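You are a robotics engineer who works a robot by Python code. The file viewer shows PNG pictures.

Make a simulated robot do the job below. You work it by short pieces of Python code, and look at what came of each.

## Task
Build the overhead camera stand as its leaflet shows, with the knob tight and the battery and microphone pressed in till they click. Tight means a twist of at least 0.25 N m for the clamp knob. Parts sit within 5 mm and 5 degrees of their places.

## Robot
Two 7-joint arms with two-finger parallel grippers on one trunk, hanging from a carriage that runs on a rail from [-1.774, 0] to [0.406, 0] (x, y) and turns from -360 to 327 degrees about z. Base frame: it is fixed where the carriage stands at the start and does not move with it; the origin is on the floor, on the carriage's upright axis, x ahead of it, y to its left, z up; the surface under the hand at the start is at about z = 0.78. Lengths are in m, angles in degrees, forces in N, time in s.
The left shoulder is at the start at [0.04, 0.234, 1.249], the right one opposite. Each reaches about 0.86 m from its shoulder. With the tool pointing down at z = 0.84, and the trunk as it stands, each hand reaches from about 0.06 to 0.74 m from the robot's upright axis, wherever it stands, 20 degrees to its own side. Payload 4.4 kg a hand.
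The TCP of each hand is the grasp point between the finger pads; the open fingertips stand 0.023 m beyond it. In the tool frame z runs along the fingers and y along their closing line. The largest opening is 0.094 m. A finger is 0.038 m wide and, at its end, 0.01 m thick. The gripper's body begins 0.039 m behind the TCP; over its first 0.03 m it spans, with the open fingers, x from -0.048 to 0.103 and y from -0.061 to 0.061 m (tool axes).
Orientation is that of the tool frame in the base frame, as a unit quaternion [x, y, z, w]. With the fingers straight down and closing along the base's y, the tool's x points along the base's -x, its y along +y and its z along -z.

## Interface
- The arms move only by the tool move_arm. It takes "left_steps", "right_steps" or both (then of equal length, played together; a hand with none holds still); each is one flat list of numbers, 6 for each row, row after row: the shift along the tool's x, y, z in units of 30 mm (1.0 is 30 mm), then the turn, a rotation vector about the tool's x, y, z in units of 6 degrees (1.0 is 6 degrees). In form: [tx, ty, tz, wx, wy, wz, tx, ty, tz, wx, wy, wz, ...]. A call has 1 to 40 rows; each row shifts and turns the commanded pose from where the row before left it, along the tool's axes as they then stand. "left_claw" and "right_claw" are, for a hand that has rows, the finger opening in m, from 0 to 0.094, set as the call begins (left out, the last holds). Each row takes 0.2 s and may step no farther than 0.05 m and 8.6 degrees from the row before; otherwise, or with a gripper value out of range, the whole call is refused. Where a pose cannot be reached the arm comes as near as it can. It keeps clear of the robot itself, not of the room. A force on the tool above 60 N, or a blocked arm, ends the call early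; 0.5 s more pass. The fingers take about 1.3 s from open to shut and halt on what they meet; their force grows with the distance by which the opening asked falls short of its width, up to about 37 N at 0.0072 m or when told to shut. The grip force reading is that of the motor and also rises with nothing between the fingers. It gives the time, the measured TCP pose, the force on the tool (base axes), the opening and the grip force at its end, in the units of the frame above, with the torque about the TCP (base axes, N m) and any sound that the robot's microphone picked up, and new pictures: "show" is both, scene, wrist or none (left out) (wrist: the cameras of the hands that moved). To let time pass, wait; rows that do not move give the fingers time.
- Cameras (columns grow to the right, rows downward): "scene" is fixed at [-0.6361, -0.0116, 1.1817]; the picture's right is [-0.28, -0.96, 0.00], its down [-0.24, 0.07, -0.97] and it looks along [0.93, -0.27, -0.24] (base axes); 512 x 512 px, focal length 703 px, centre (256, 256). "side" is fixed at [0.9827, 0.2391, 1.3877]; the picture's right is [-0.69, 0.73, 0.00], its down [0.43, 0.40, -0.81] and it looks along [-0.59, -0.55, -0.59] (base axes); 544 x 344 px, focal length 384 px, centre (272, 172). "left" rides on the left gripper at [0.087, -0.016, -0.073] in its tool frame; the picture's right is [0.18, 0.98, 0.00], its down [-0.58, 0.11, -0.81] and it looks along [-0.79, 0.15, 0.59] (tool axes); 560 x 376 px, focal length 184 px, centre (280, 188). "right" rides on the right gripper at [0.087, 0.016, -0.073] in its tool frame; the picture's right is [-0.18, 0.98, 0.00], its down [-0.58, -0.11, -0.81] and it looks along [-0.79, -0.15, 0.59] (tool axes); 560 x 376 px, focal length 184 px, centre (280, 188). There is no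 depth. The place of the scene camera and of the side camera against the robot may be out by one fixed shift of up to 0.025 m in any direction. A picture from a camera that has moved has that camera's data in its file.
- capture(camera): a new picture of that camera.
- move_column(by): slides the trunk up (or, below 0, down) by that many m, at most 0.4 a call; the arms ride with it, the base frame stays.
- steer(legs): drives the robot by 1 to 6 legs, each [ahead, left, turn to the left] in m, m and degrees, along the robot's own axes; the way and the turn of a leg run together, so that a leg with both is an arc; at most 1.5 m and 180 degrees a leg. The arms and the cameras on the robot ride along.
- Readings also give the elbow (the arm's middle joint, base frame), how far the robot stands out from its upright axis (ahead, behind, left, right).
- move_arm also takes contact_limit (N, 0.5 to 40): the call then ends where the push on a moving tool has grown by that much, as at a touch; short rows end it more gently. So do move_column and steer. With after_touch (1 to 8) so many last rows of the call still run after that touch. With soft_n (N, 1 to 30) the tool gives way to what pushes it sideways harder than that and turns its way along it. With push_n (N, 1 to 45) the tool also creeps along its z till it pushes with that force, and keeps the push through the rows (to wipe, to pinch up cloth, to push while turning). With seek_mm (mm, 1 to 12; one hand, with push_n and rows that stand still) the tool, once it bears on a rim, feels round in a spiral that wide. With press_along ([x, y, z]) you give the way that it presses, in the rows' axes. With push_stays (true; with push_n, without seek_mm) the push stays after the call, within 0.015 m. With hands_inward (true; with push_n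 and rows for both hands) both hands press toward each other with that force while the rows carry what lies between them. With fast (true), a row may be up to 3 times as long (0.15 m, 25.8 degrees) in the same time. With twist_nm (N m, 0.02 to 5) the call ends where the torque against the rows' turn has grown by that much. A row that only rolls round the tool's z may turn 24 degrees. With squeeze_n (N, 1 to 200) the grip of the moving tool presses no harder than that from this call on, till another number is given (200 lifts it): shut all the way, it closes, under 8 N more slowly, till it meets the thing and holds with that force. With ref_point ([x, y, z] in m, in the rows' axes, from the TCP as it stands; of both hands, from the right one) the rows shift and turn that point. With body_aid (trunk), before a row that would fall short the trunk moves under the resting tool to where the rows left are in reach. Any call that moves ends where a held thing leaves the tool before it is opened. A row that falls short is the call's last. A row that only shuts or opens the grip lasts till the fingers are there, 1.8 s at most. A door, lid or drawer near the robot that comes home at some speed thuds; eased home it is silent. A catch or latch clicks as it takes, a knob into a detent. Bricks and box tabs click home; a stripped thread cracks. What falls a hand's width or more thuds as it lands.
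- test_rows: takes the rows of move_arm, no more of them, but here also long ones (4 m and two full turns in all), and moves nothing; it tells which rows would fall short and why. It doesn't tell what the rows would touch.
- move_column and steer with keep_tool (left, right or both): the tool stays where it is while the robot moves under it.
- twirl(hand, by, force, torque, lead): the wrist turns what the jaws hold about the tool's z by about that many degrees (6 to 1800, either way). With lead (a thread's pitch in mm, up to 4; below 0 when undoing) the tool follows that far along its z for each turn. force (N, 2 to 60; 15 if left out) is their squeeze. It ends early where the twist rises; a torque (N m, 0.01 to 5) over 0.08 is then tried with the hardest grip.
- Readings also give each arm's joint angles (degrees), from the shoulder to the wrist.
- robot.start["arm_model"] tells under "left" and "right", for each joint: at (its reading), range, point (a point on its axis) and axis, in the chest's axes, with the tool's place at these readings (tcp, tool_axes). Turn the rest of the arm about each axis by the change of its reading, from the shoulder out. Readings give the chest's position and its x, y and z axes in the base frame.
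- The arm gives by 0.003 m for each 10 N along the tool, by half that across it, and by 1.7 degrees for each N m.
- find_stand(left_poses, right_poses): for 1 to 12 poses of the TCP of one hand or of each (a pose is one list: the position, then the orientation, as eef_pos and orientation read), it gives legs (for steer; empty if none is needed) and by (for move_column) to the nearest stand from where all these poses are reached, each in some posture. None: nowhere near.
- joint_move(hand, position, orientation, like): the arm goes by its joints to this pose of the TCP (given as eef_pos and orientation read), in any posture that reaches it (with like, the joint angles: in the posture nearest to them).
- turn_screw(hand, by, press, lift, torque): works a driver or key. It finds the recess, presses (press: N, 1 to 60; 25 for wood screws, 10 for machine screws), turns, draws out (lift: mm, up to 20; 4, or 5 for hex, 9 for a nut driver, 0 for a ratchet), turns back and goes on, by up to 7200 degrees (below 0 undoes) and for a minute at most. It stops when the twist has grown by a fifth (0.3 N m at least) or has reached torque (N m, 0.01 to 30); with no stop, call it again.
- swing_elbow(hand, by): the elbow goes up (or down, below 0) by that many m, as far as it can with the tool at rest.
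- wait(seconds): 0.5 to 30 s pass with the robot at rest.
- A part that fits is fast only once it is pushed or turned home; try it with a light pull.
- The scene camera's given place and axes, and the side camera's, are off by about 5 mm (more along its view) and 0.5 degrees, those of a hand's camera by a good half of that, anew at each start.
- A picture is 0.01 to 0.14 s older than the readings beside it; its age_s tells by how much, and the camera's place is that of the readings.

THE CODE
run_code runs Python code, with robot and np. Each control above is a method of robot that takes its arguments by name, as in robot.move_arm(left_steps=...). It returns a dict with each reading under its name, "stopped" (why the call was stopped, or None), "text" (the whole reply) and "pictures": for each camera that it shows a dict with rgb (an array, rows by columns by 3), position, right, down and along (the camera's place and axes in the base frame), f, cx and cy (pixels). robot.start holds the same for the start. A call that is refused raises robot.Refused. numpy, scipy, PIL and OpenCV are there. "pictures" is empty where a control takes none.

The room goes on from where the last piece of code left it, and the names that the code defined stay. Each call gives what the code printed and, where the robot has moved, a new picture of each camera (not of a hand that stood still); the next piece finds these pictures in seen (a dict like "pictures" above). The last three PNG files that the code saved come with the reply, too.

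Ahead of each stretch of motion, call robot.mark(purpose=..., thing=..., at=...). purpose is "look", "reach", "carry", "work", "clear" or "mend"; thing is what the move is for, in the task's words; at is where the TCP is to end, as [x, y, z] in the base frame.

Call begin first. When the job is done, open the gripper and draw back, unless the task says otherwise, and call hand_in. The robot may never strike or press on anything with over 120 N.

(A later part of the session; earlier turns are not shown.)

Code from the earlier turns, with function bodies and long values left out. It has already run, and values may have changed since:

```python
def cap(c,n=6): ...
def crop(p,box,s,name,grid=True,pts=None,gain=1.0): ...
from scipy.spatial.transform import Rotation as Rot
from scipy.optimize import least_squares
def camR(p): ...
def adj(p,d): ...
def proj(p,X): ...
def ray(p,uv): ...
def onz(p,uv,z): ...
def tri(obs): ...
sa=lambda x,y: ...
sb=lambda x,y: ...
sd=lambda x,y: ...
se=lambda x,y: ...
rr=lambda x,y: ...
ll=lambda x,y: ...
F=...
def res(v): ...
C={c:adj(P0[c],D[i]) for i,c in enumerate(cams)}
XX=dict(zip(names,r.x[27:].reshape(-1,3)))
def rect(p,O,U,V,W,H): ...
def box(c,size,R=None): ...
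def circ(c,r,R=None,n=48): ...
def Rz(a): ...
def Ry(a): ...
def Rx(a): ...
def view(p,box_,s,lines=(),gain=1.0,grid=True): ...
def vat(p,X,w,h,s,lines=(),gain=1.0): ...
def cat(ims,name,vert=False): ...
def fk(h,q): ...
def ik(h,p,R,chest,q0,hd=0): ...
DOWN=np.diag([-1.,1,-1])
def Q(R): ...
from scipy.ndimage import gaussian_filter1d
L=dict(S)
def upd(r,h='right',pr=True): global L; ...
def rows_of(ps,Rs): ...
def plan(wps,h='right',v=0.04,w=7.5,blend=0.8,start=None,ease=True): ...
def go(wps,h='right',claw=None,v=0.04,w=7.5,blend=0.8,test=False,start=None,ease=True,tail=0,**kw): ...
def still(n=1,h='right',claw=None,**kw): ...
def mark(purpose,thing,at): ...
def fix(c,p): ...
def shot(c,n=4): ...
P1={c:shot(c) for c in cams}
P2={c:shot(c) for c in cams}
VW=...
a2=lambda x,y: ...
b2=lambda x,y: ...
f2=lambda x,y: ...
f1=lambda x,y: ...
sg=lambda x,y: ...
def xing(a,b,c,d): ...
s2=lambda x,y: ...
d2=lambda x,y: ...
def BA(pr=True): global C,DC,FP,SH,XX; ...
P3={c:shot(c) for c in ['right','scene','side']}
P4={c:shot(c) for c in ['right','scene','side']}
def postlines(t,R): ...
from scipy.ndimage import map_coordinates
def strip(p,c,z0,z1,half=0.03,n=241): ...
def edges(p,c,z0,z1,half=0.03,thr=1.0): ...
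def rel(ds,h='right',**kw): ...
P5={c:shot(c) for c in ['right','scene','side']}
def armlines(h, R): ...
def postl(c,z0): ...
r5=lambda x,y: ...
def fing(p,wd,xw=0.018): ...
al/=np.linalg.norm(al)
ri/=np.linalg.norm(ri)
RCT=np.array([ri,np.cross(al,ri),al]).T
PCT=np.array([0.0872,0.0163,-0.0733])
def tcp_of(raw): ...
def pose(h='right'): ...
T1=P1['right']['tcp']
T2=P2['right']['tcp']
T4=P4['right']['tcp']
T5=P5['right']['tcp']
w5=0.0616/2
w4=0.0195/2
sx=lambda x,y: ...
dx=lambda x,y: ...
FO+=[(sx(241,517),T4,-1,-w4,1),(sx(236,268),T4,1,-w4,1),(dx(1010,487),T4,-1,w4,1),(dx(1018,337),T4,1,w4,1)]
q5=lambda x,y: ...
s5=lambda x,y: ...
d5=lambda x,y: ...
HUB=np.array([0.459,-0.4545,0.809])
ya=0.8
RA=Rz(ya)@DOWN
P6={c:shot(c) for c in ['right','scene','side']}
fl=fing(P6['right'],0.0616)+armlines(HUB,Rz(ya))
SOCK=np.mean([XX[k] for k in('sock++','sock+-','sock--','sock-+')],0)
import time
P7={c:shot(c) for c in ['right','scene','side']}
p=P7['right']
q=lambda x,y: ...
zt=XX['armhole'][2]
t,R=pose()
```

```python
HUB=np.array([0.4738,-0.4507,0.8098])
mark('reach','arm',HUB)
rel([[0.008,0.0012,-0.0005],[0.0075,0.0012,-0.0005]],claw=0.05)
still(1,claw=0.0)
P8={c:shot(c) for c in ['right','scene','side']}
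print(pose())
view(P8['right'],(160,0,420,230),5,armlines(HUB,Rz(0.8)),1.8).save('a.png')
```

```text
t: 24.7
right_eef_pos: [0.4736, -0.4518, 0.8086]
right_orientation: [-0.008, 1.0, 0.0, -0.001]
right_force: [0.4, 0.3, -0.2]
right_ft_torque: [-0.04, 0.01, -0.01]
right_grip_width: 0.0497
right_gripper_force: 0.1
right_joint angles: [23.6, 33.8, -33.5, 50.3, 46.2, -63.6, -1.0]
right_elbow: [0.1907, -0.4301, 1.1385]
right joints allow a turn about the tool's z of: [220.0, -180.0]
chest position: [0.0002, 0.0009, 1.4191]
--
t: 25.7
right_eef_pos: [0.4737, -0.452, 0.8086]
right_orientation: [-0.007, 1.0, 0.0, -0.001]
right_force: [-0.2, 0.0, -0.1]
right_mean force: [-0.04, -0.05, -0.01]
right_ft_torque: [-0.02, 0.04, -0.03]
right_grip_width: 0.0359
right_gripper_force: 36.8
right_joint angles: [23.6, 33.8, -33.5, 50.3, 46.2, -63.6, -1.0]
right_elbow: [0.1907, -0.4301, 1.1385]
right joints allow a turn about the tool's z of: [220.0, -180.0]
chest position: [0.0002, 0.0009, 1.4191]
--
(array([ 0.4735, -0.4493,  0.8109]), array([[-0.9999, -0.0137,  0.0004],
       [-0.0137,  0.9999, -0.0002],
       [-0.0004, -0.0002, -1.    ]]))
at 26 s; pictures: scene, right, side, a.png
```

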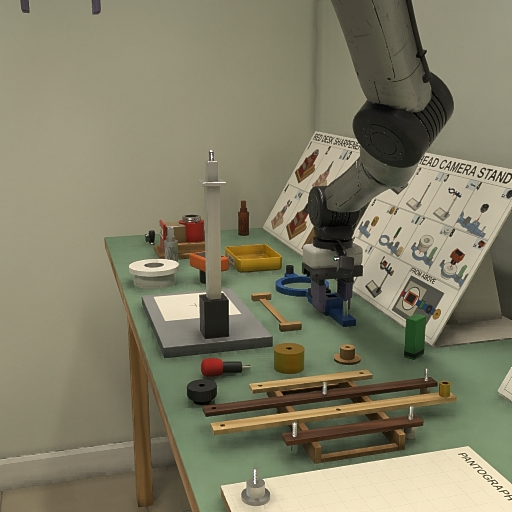

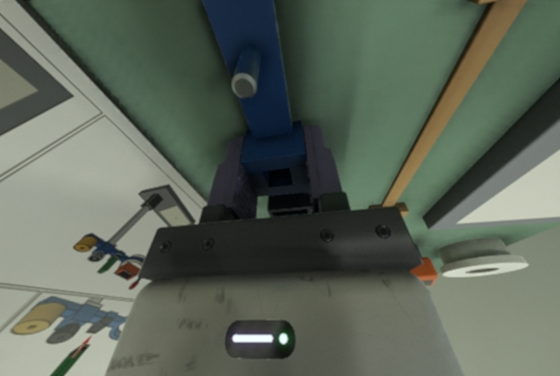

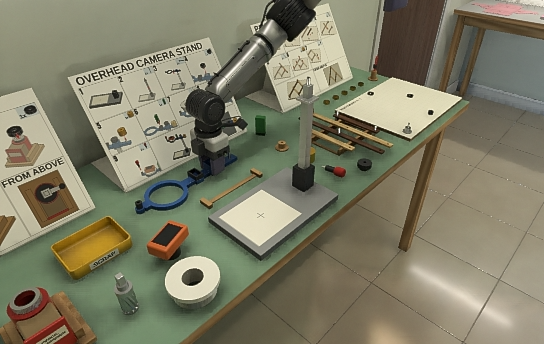

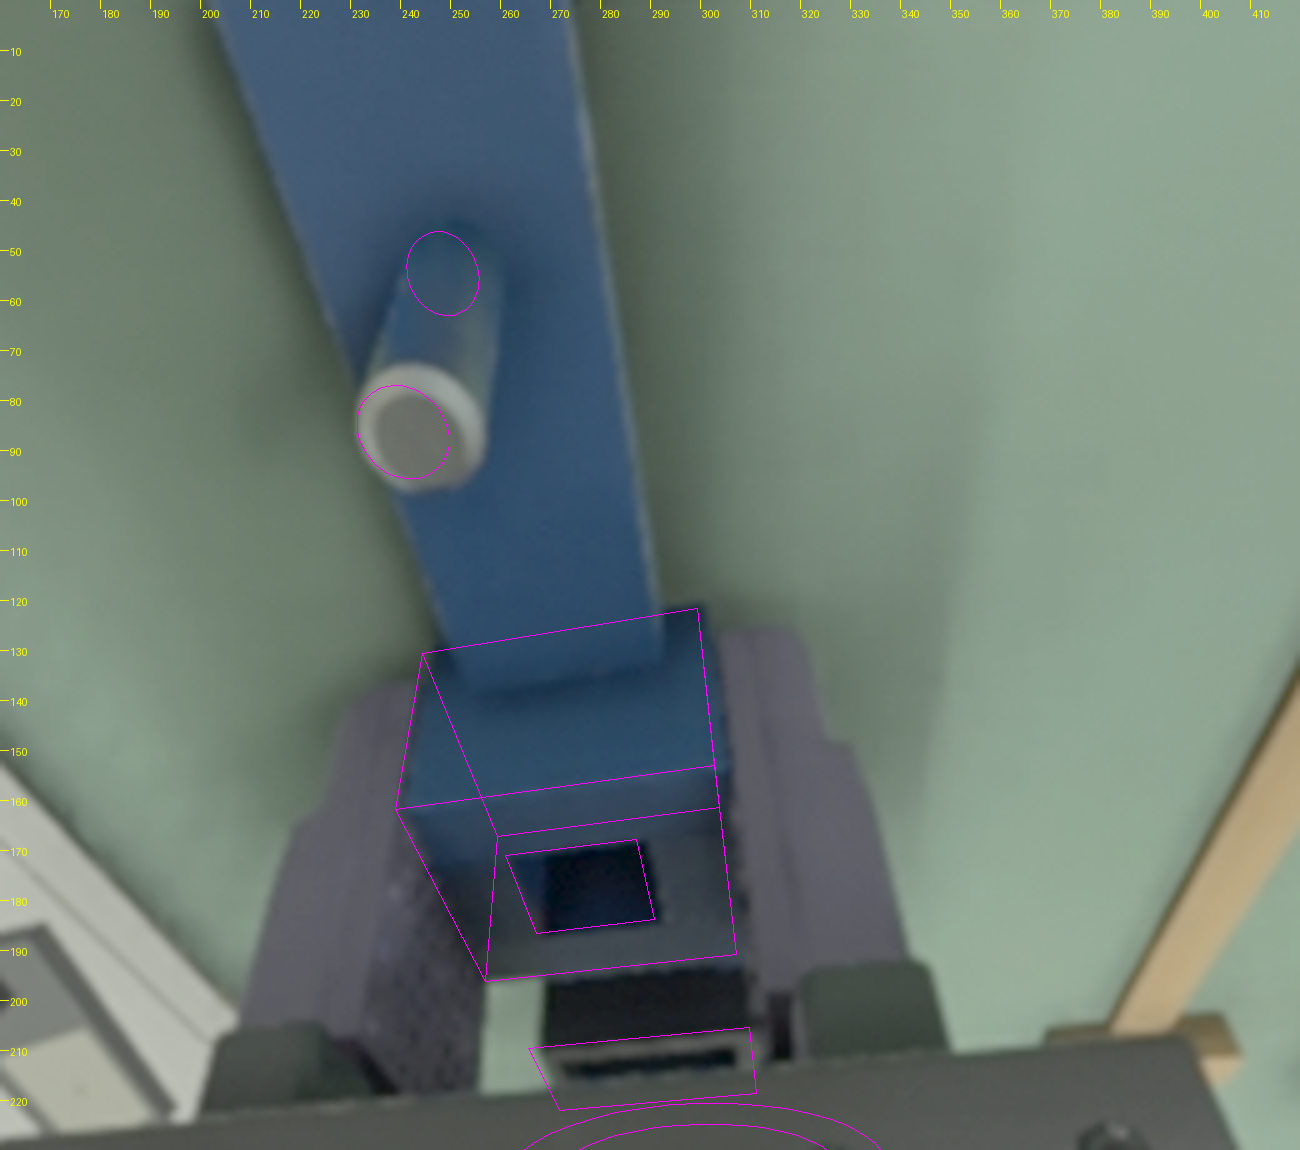

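```python
K5={c:fix(c,P5[c]['raw']) for c in('scene','side')}
STUD,e=tri([(K5['scene'],np.array([211.2,149.8])),(K5['side'],np.array([308.9,77.2]))]);print(STUD,e)
tgt=np.array([STUD[0],STUD[1],STUD[2]+0.029+0.007])
t,R=pose()
wp=[(t+[-0.003,0.005,0.06],R),([0.39,-0.31,tgt[2]+0.008],DOWN),(tgt+[0,-0.01,0.008],DOWN),(tgt,DOWN)]
print(plan(wp)[0])
mark('carry','arm',tgt-[0,0,0.053])
if go(wp,test=True): go(wp,tail=2)
P9={c:shot(c) for c in ['right','scene','side']}
t,R=pose();print(t,R)
Lh=armlines(t+R@[0,0,0.001],R@DOWN)
cat([vat(P9[c],STUD,50,60,12,Lh,1.5) for c in['scene','side']],'a.png')
view(P9['right'],(160,0,420,230),4,postl(STUD,STUD[2]-0.286),1.8).save('b.png')
```

```text
[ 0.3763 -0.2165  1.0848] 0.4280760220468096
[[ 0.4735 -0.4493  0.8109]
 [ 0.4723 -0.4472  0.8298]
 [ 0.4682 -0.4404  0.8665]
 [ 0.4606 -0.4278  0.9009]
 [ 0.4508 -0.4115  0.9339]
 [ 0.4406 -0.3945  0.9667]
 [ 0.4304 -0.3774  0.9994]
 [ 0.4202 -0.3604  1.0321]
 [ 0.41   -0.3433  1.0648]
 [ 0.4    -0.3252  1.0958]
 [ 0.391  -0.3018  1.1186]
 [ 0.3839 -0.2699  1.1268]
 [ 0.3785 -0.2342  1.1243]
 [ 0.3763 -0.2165  1.1208]]
13 rows: every row is in reach
t: 28.9
right_eef_pos: [0.3773, -0.2163, 1.1189]
right_orientation: [-0.002, 1.0, 0.0, -0.003]
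right_force: [-0.3, -1.2, -1.6]
right_mean force: [-0.04, 0.52, -2.34]
right_ft_torque: [0.01, 0.15, 0.03]
right_grip_width: 0.0359
right_gripper_force: 37.0
right_joint angles: [38.4, 48.3, -54.1, 127.9, 60.7, -103.6, 65.2]
right_elbow: [0.219, -0.4994, 1.2197]
right joints allow a turn about the tool's z of: [110.0, -250.0]
chest position: [0.0002, 0.0002, 1.4184]
--
[ 0.3778 -0.2162  1.1216] [[-1.     -0.005  -0.0029]
 [-0.005   1.     -0.0015]
 [ 0.0029 -0.0014 -1.    ]]
box [186, 120, 236, 180] s 12
box [284, 47, 334, 107] s 12
at 29 s; pictures: scene, right, side, a.png, b.png
```

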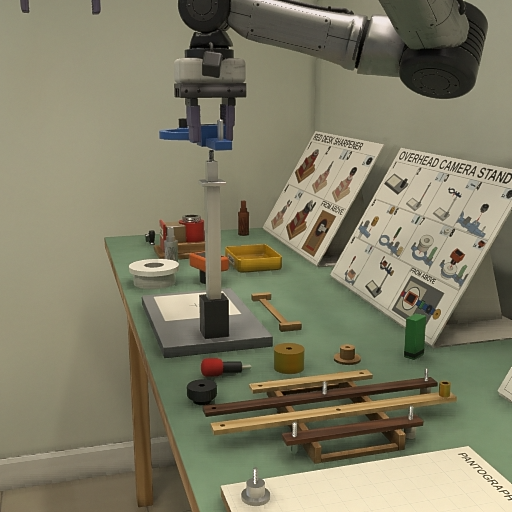

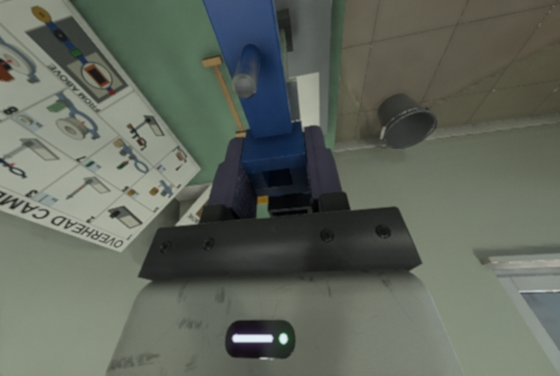

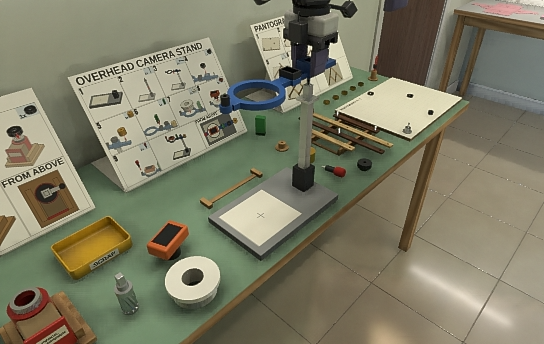

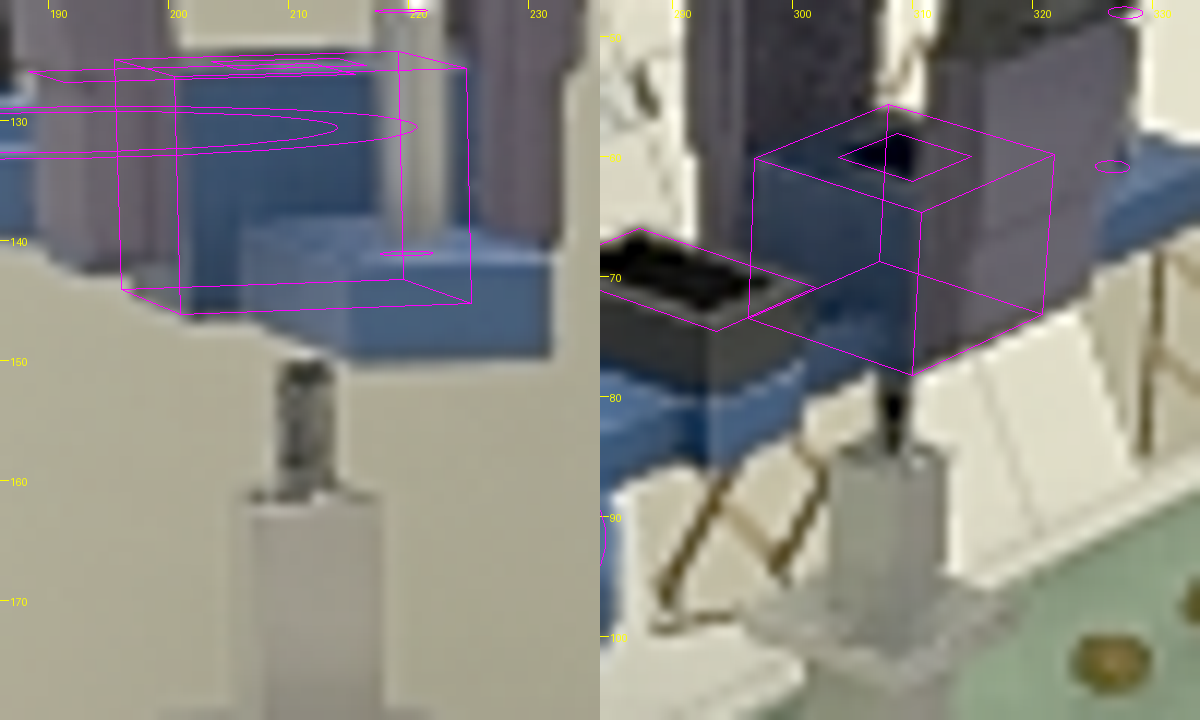

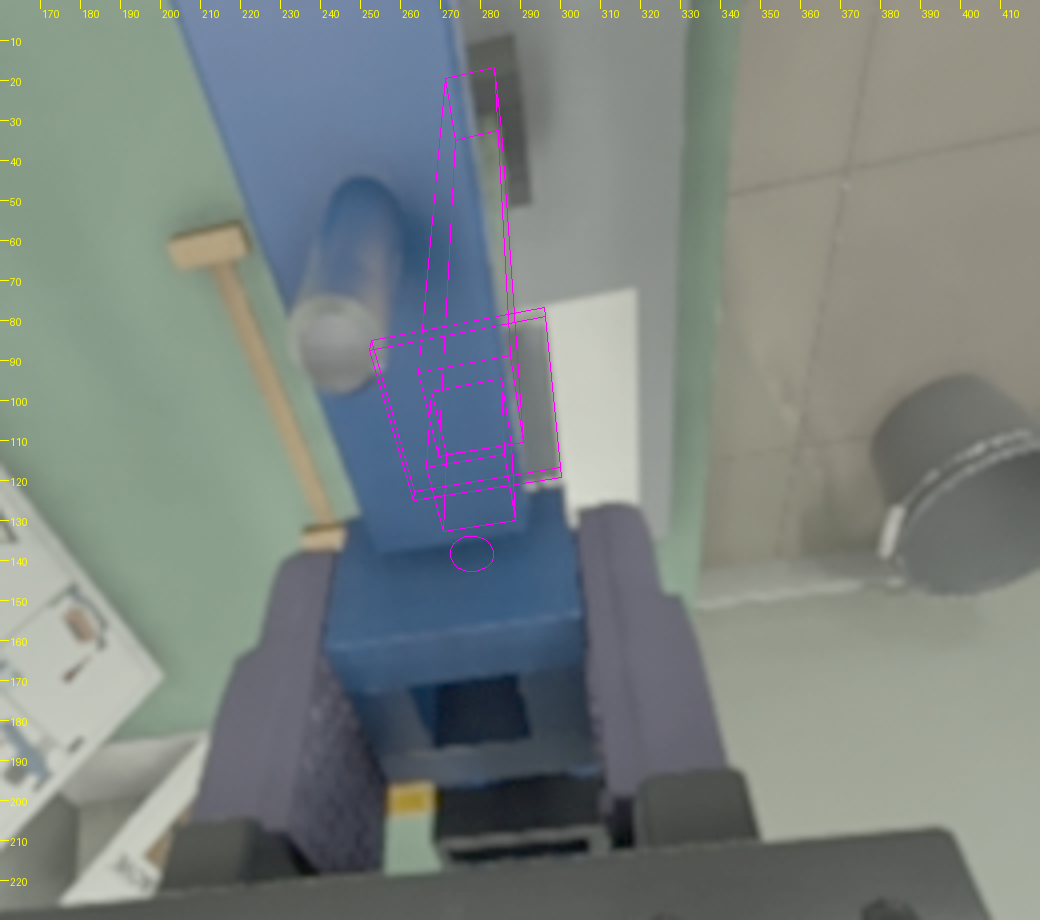

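```python
r=rel([[-0.0012,0.0003,-0.008,0,0,-0.2],[0,0,-0.01]]+[[0,0,-0.005]]*2+[[0,0,-0.01]]*3,contact_limit=7)
print(pose())
```

```text
t: 31.9
right_eef_pos: [0.3756, -0.2174, 1.0676]
right_orientation: [-0.002, 1.0, 0.0, -0.002]
right_force: [0.8, -1.2, -0.1]
right_ft_torque: [0.0, 0.11, 0.03]
right_grip_width: 0.0359
right_gripper_force: 36.9
right_joint angles: [33.9, 47.9, -56.9, 124.0, 54.3, -97.9, 62.4]
right_elbow: [0.2049, -0.4919, 1.2032]
right joints allow a turn about the tool's z of: [120.0, -250.0]
chest position: [0.0004, 0.0002, 1.4183]
stopped in row 7 (right hand): the force on the tool changed by as much as was asked; the commanded pose now lies on the row's line, as far along as the tool got
--
(array([ 0.3773, -0.216 ,  1.0684]), array([[-1.    , -0.0059, -0.0013],
       [-0.0059,  1.    ,  0.0003],
       [ 0.0013,  0.0003, -1.    ]]))
at 32 s; pictures: scene, right, side
```

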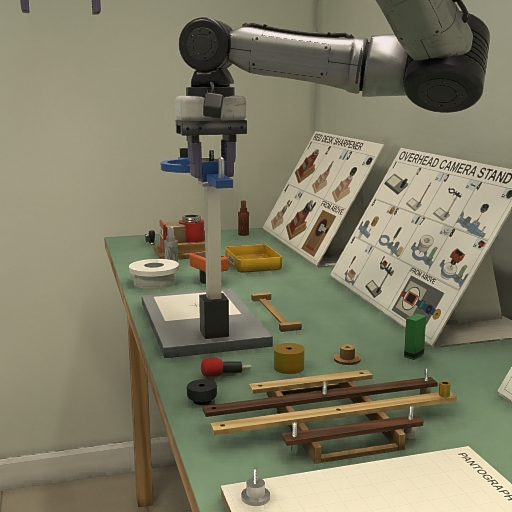

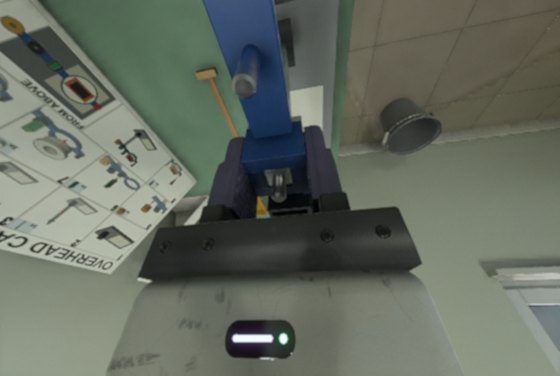

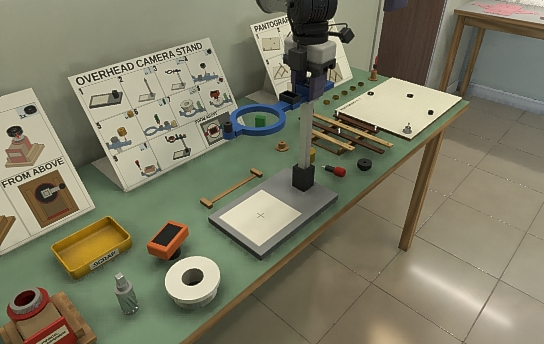

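```python
P10={c:shot(c) for c in ['right','scene','side']}
t,R=pose();T10=(t,R)
view(P10['right'],(230,130,330,220),11,circ(t+R@[0,0,0.001],0.004)+circ(t+R@[0,0,-0.0164],0.004)+box(t+R@[0,0,0.001],[0.015,0.015,0]),1.8).save('a.png')
KN=XX['knob'].copy();WT=XX['weight'].copy();print(KN,WT);ZT=0.7815
Lk=circ(KN,0.019)+circ(KN-[0,0,0.013],0.019)+circ([*KN[:2],ZT],0.012)+circ(WT,0.021)+circ([*WT[:2],ZT],0.021)
cat([vat(P10['scene'],KN,50,50,12,Lk,2),vat(P10['side'],KN,40,40,15,Lk,2)],'b.png')
cat([vat(P10['scene'],WT,50,60,10,Lk,1),vat(C['side'],WT,40,40,15,Lk,1)],'c.png')
```

```text
[ 0.1867 -0.1559  0.8029] [ 0.2565 -0.2981  0.8102]
box [177, 360, 227, 410] s 12
box [345, 142, 385, 182] s 15
box [264, 318, 314, 378] s 10
box [288, 131, 328, 171] s 15
at 32 s; pictures: a.png, b.png, c.png
```

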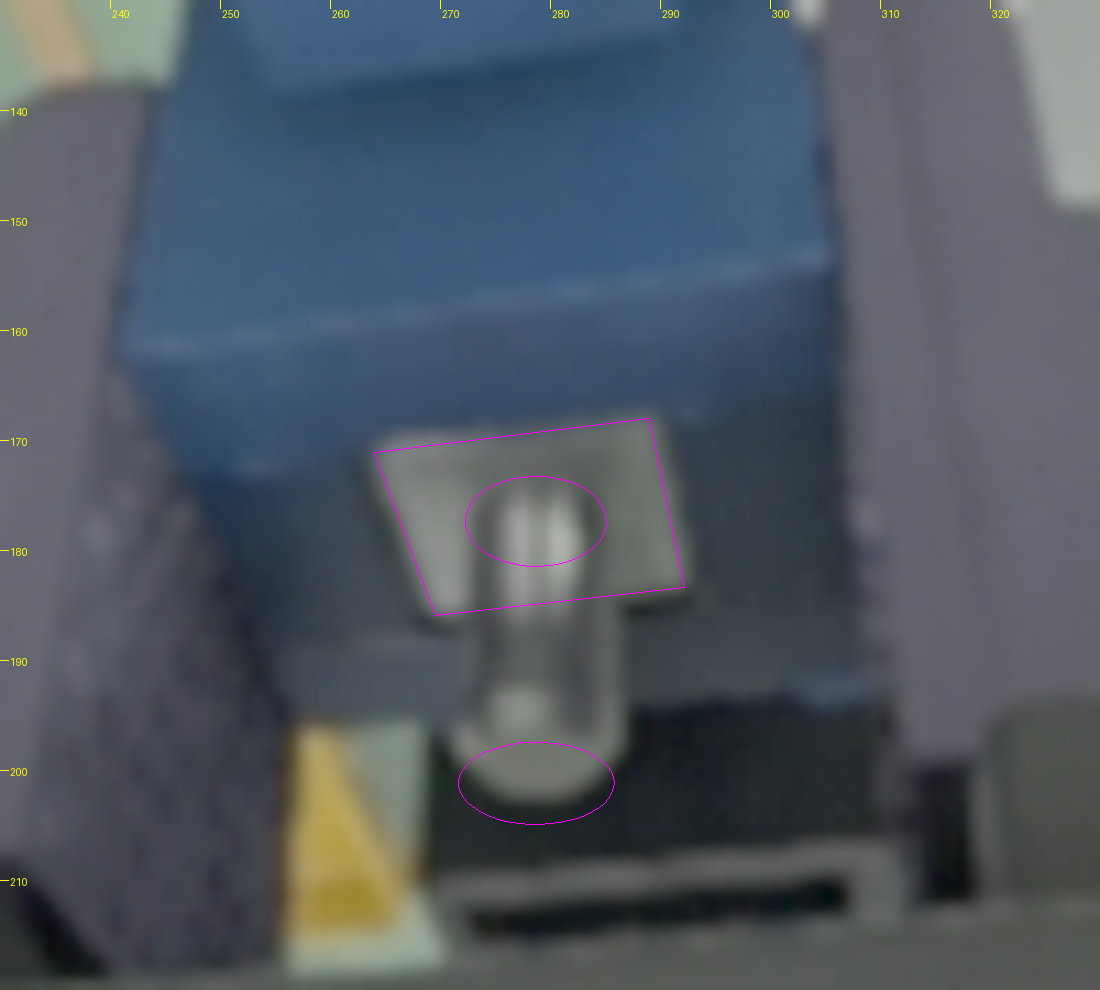

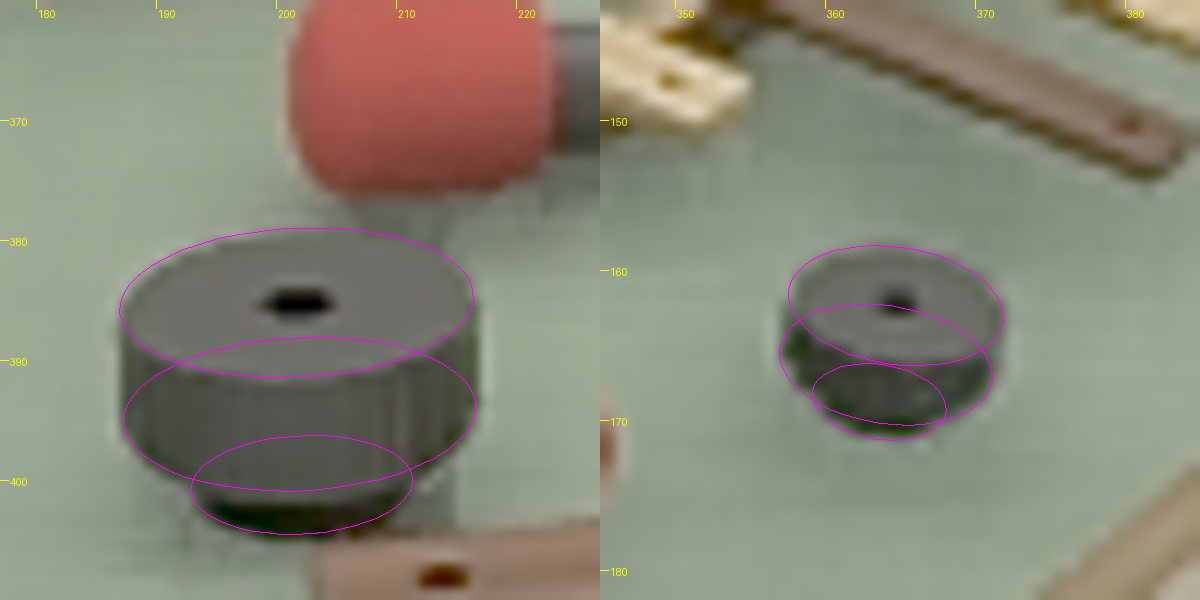

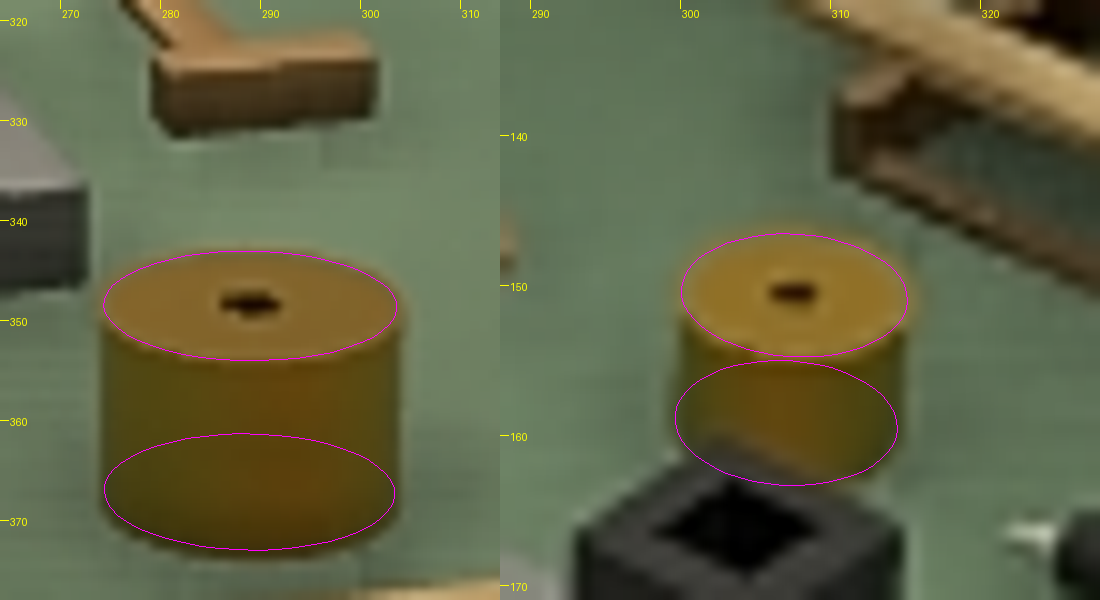

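```python
t,R=pose()
wp=[(t+[-0.02,0,0.04],R),([0.24,-0.20,1.10],DOWN),([0.19,-0.16,1.0],DOWN),([KN[0],KN[1],0.85],DOWN)]
print(plan(wp)[0])
if go(wp,test=True):
    mark('clear','arm',t+[-0.02,0,0.04])
    still(1,claw=0.062)
    mark('reach','knob',[KN[0],KN[1],0.81])
    go(wp,tail=1)
P11={c:shot(c) for c in ['right','scene','side']}
print(pose())
view(P11['right'],(160,40,420,230),5,Lk,1.8).save('a.png')
HUBT=np.array([0.3763,-0.2165,1.0675])
cat([view(P11['scene'],(150,135,250,205),6,armlines(HUBT,np.eye(3)),1.4),view(P11['side'],(215,65,345,150),5,armlines(HUBT,np.eye(3)),1.4)],'b.png')
```

```text
[[ 0.3773 -0.216   1.0684]
 [ 0.3665 -0.2155  1.0824]
 [ 0.3395 -0.2131  1.1007]
 [ 0.3042 -0.2086  1.1038]
 [ 0.2677 -0.2027  1.0989]
 [ 0.2384 -0.194   1.0832]
 [ 0.2183 -0.1822  1.0551]
 [ 0.2027 -0.1701  1.0219]
 [ 0.1927 -0.162   0.9863]
 [ 0.1891 -0.1588  0.9481]
 [ 0.188  -0.1575  0.9089]
 [ 0.1871 -0.1565  0.8696]
 [ 0.1867 -0.1559  0.85  ]]
12 rows: right hand would fall short: row 5 (row 5: joint 4 at its end (1 is at the shoulder); short by 0.037 m and 0.0 degrees; another posture of the arm reaches the last pose; with body_aid the robot looks for a place from which the rows are in reach)
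(array([ 0.3773, -0.216 ,  1.0684]), array([[-1.    , -0.0059, -0.0013],
       [-0.0059,  1.    ,  0.0003],
       [ 0.0013,  0.0003, -1.    ]]))
at 32 s; pictures: scene, side, a.png, b.png
```

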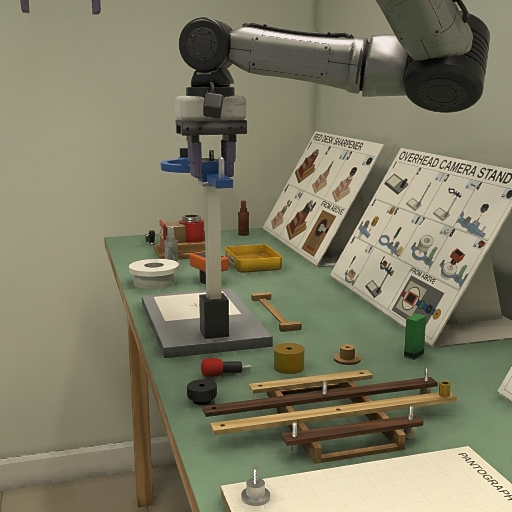

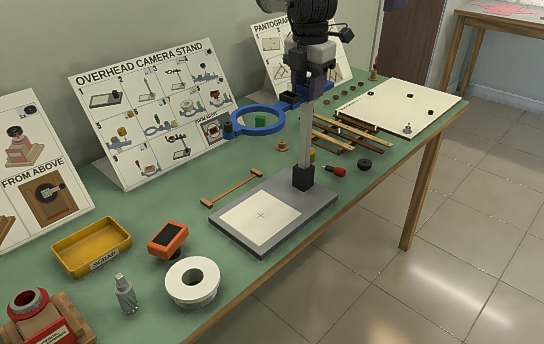

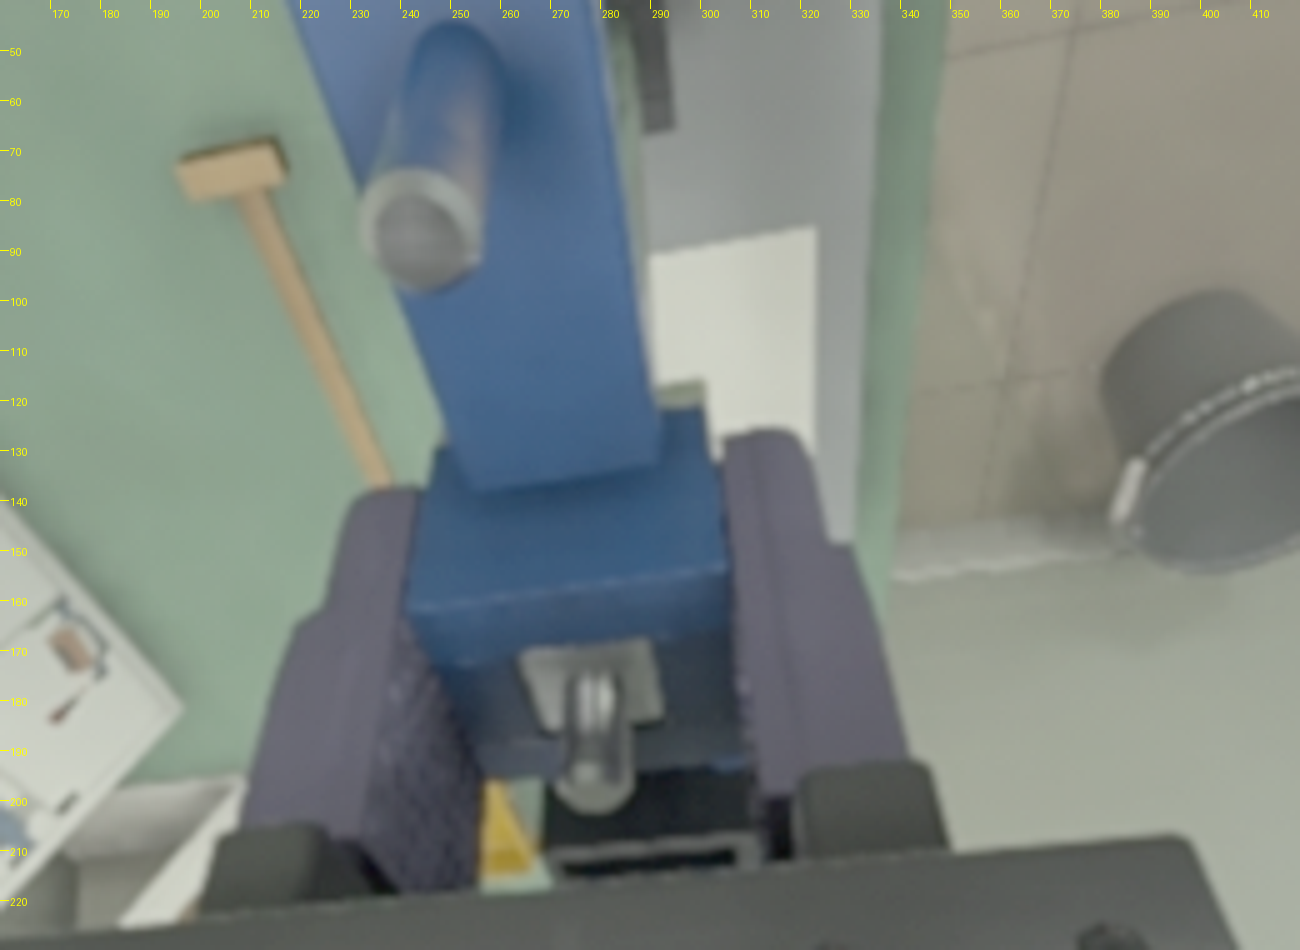

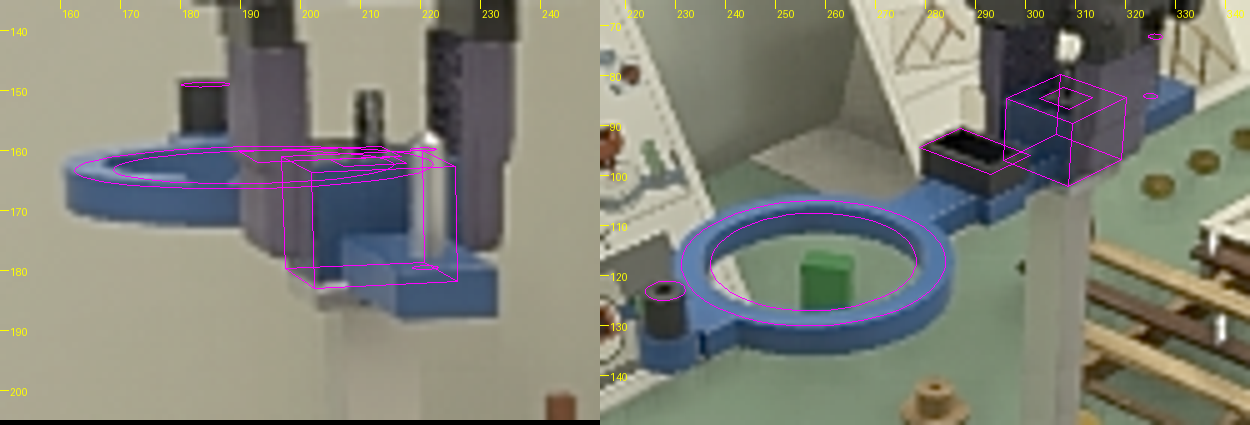

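```python
t,R=pose()
wp=[([0.33,t[1],1.078],DOWN),([0.262,t[1],1.06],DOWN),([0.20,-0.19,0.995],DOWN),([KN[0],KN[1],0.90],DOWN),([KN[0],KN[1],0.85],DOWN)]
print(plan(wp,blend=0.5)[0])
if go(wp,test=True,blend=0.5):
    mark('clear','arm',t)
    still(1,claw=0.064)
    mark('reach','knob',[KN[0],KN[1],0.81])
    go(wp,tail=1,blend=0.5)
    P11={c:shot(c) for c in ['right','scene','side']}
    print(pose())
    view(P11['right'],(160,40,420,230),5,Lk,1.8).save('a.png')
    cat([view(P11['scene'],(150,135,250,205),6,armlines(HUBT,np.eye(3)),1.4),view(P11['side'],(215,65,345,150),5,armlines(HUBT,np.eye(3)),1.4)],'b.png')
```

```text
[[ 0.3773 -0.216   1.0684]
 [ 0.3595 -0.216   1.0717]
 [ 0.324  -0.216   1.074 ]
 [ 0.289  -0.2158  1.0667]
 [ 0.2575 -0.2123  1.052 ]
 [ 0.2321 -0.2034  1.0286]
 [ 0.2097 -0.1931  1.0025]
 [ 0.1974 -0.1818  0.9719]
 [ 0.1921 -0.1697  0.9382]
 [ 0.1881 -0.1595  0.9039]
 [ 0.1868 -0.1561  0.8682]
 [ 0.1867 -0.1559  0.85  ]]
11 rows: every row is in reach
t: 32.6
right_eef_pos: [0.3756, -0.2173, 1.0676]
right_orientation: [-0.002, 1.0, 0.0, -0.002]
right_force: [-0.7, 0.5, -0.2]
right_mean force: [0.11, 0.19, 0.0]
right_ft_torque: [0.0, -0.01, 0.03]
right_grip_width: 0.0636
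right_gripper_force: 0.1
right_joint angles: [33.9, 47.8, -56.9, 123.9, 54.3, -97.9, 62.4]
right_elbow: [0.2049, -0.4919, 1.2032]
right joints allow a turn about the tool's z of: [120.0, -250.0]
chest position: [0.0003, 0.0002, 1.4184]
--
t: 35.2
right_eef_pos: [0.1868, -0.1582, 0.8476]
right_orientation: [0.001, 1.0, -0.001, -0.002]
right_force: [0.3, 0.1, -0.1]
right_ft_torque: [-0.01, 0.03, -0.03]
right_grip_width: 0.0636
right_gripper_force: 0.0
right_joint angles: [8.1, 40.0, -75.1, 112.8, 18.1, -76.3, 73.8]
right_elbow: [0.0917, -0.4519, 1.117]
right joints allow a turn about the tool's z of: [170.0, -300.0]
chest position: [0.0003, 0.0002, 1.4182]
--
(array([ 0.1873, -0.1572,  0.8489]), array([[-1.    ,  0.005 , -0.0017],
       [ 0.005 ,  1.    , -0.0021],
       [ 0.0017, -0.0021, -1.    ]]))
at 35 s; pictures: scene, right, side, a.png, b.png
```

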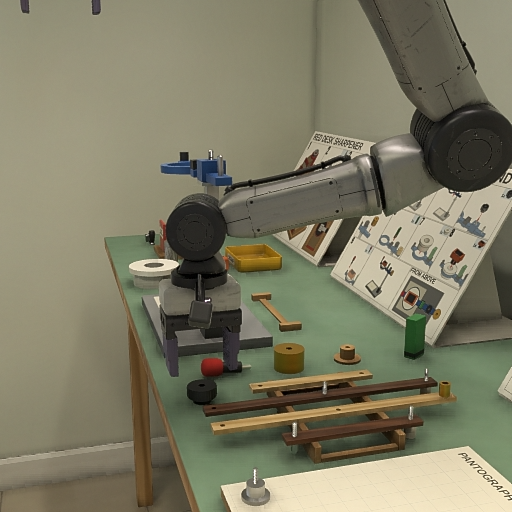

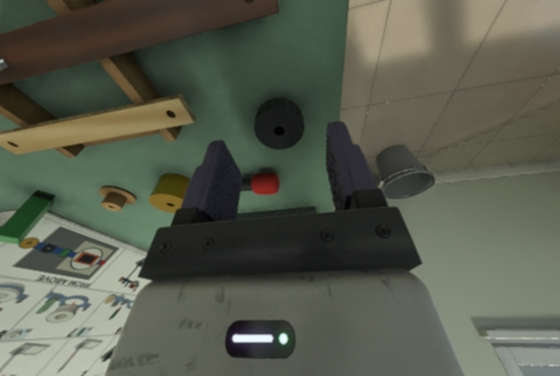

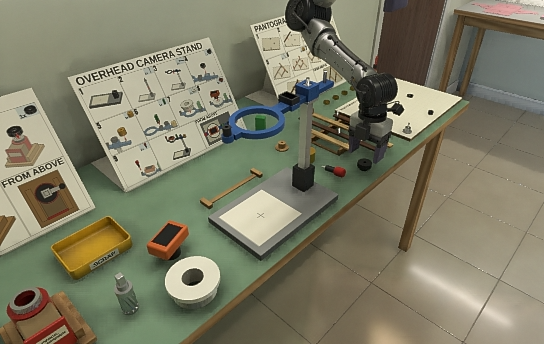

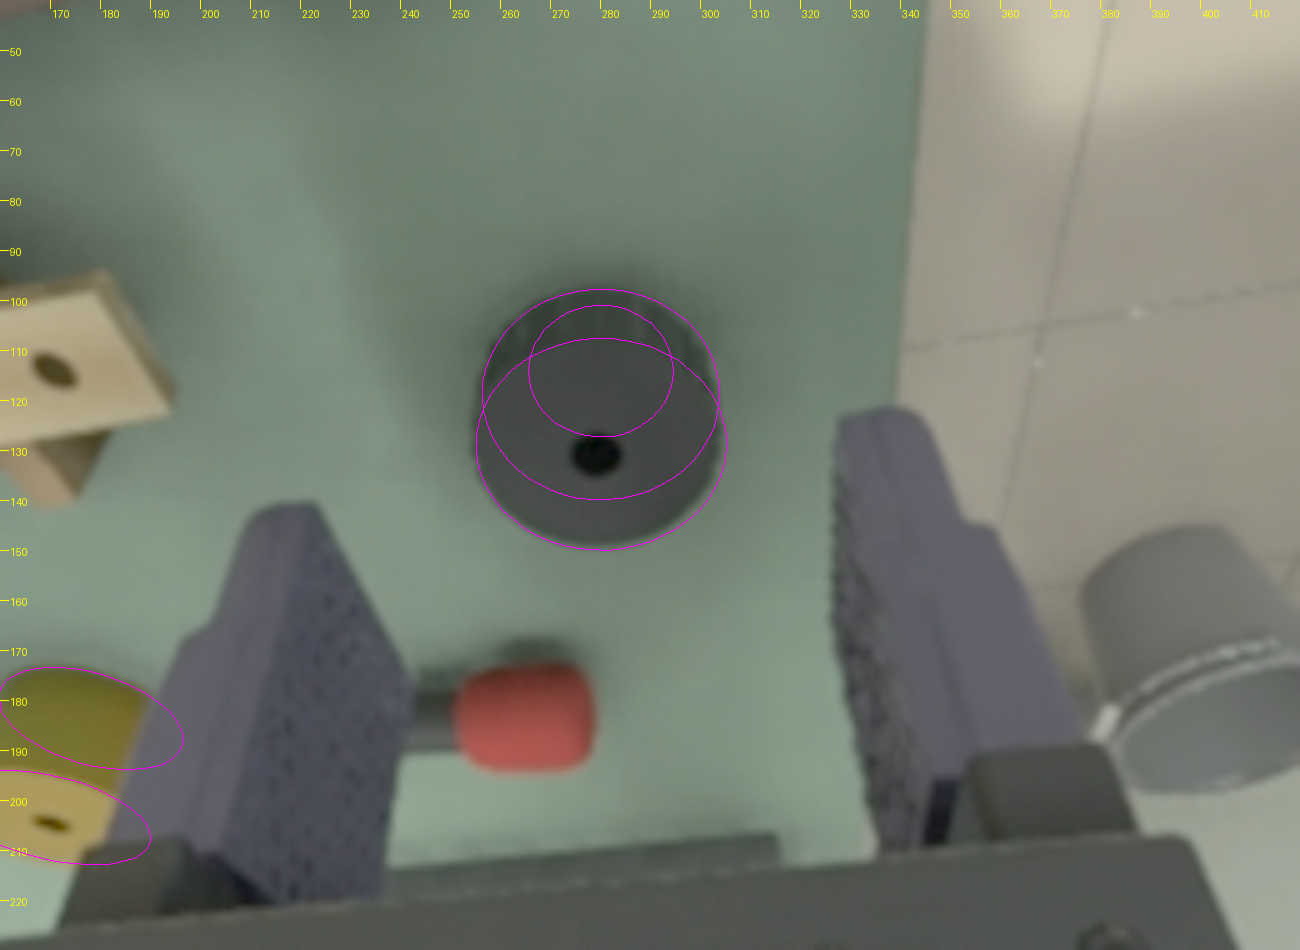

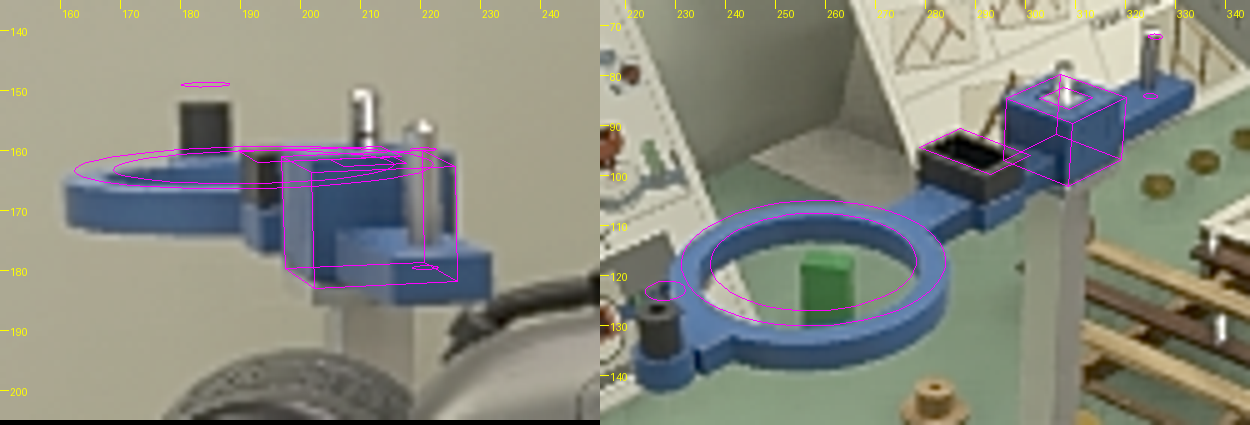

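```python
k=onz(P11['right'],(279.2,130.8),KN[2]);print(k)
go([([k[0],k[1],0.8095],DOWN)],v=0.025,claw=0.056,tail=1)
p=shot('right');t,R=pose();print(t)
def dark_centre(p,uv,r=9):
    u,v=int(uv[0]),int(uv[1]);a=p['rgb'][v-r:v+r+1,u-r:u+r+1].astype(float).sum(2)
    bg=np.median(np.concatenate([a[0],a[-1],a[:,0],a[:,-1]]));w=np.clip((bg-a)/(bg-a.min())-0.35,0,0.3)
    yy,xx=np.mgrid[v-r:v+r+1,u-r:u+r+1];return np.array([(w*xx).sum()/w.sum()+.5,(w*yy).sum()/w.sum()+.5])
uv=dark_centre(p,proj(p,k),11);k2=onz(p,uv,KN[2]);print(uv,k2,R.T@(k2-t))
view(p,(200,100,360,220),7,circ(k2,0.019)+circ(k2,0.004),2).save('a.png')
```

```text
[ 0.1862 -0.1567  0.8029]
t: 36.2
right_eef_pos: [0.1842, -0.1564, 0.809]
right_orientation: [0.001, 1.0, -0.001, -0.002]
right_force: [0.0, 0.7, -0.1]
right_ft_torque: [0.0, 0.04, 0.01]
right_grip_width: 0.0559
right_gripper_force: 0.0
right_joint angles: [7.0, 37.3, -75.4, 105.2, 16.7, -71.0, 72.6]
right_elbow: [0.0846, -0.4361, 1.1035]
right joints allow a turn about the tool's z of: [170.0, -300.0]
chest position: [0.0003, 0.0003, 1.4183]
--
[ 0.1838 -0.1552  0.8096]
[276.9978 170.7843] [ 0.1836 -0.1563  0.8029] [ 0.0001 -0.0011  0.0066]
at 36 s; pictures: scene, right, side, a.png
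```

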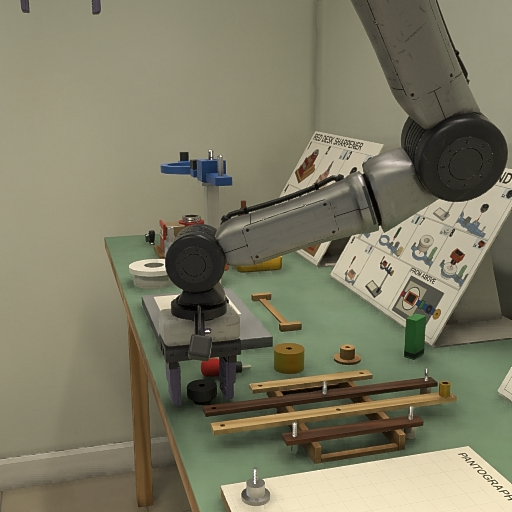

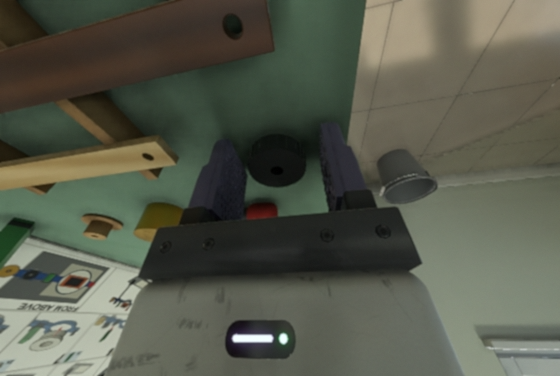

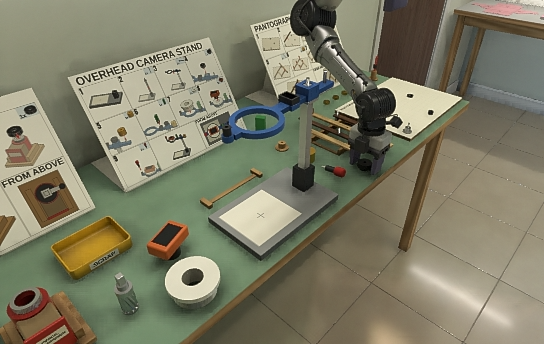

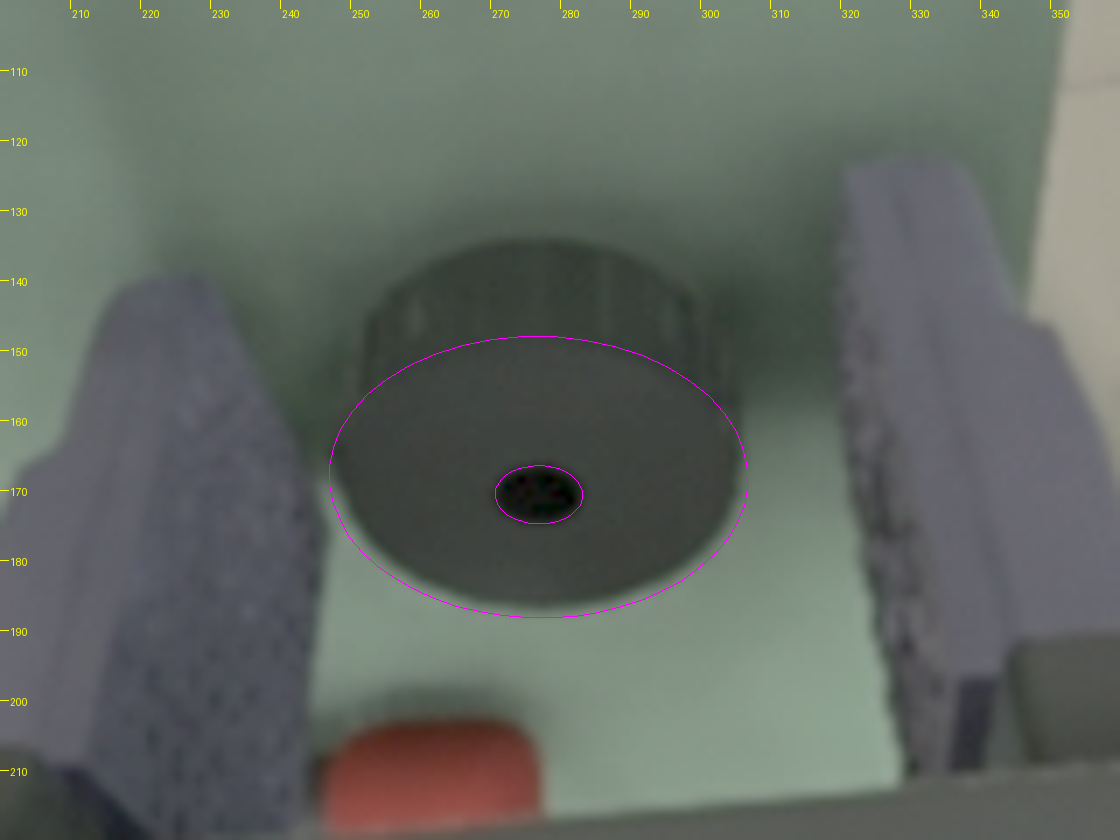

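```python
P12={c:shot(c) for c in ['right','scene','side']}
fl=fing(P12['right'],0.0559)+Lk
cat([vat(P12['scene'],KN,80,70,9,fl,1.8),vat(P12['side'],KN,50,52,12,fl,1.8)],'a.png')
def fit_circle(p,c0,r,R=None,arc=(0,360),sr=2.5,free_r=False):
    R=np.eye(3) if R is None else R
    c=np.array(c0,float)
    for it in range(3):
        a=np.radians(np.linspace(*arc,60));e=np.stack([np.cos(a),np.sin(a),0*a],1)@R.T
        uv=proj(p,c+r*e);tn=proj(p,c+r*(np.stack([np.cos(a+.01),np.sin(a+.01),0*a],1)@R.T))-uv
        n=np.stack([tn[:,1],-tn[:,0]],1);n/=np.linalg.norm(n,axis=1)[:,None]
        s=np.linspace(-sr-1,sr+1,int((2*sr+2)*10)+1);G=uv[:,None]+s[None,:,None]*n[:,None]-0.5
        pr=np.stack([map_coordinates(p['rgb'][...,k].astype(float),[G[...,1],G[...,0]],order=3) for k in range(3)],-1)
        g=np.linalg.norm(gaussian_filter1d(pr,5,axis=1,order=1),axis=2)[:,10:-10];k=g.argmax(1);w=np.minimum(g.max(1)/np.median(g.max(1)),1)
        E=uv+s[10:-10][k][:,None]*n
        def f(v):
            cc=c0+R@[v[0],v[1],0 if free_r else v[2]];rr_=r+(v[2] if free_r else 0)
            return w*((proj(p,cc+rr_*e)-E)*n).sum(1)
        o=least_squares(f,[0,0,0.],loss='soft_l1',f_scale=0.3,x_scale=0.001);v=o.x
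        c=c0+R@[v[0],v[1],0 if free_r else v[2]]
        if free_r:r+=v[2]
    return c,r,np.sqrt((o.fun**2).mean())
print(fit_circle(P11['right'],k,0.019,arc=(-95,95),free_r=True),fit_circle(P11['right'],k,0.019,free_r=True))
print(fit_circle(P12['right'],k2,0.019,arc=(-100,100),free_r=True),fit_circle(P12['right'],k2,0.019,free_r=True))
print(fit_circle(C['scene'],KN,0.019,free_r=True,sr=1.5),fit_circle(C['side'],KN,0.019,free_r=True,sr=1.5))
```

```text
box [162, 350, 242, 420] s 9
box [340, 136, 390, 188] s 12
(array([ 0.1861, -0.1566,  0.8029]), np.float64(0.018747050573589823), np.float64(0.147061787984583)) (array([ 0.1856, -0.1565,  0.8029]), np.float64(0.019071643658072717), np.float64(0.5216674380528662))
(array([ 0.1832, -0.1561,  0.8029]), np.float64(0.018158677407767367), np.float64(0.13891811457626516)) (array([ 0.1831, -0.1561,  0.8029]), np.float64(0.01824727405439175), np.float64(0.20873317479455217))
(array([ 0.1856, -0.156 ,  0.8029]), np.float64(0.019105685557997534), np.float64(0.4018404362638823)) (array([ 0.1867, -0.1552,  0.8029]), np.float64(0.01904793066320216), np.float64(0.46267151127648576))
at 36 s; pictures: a.png
```

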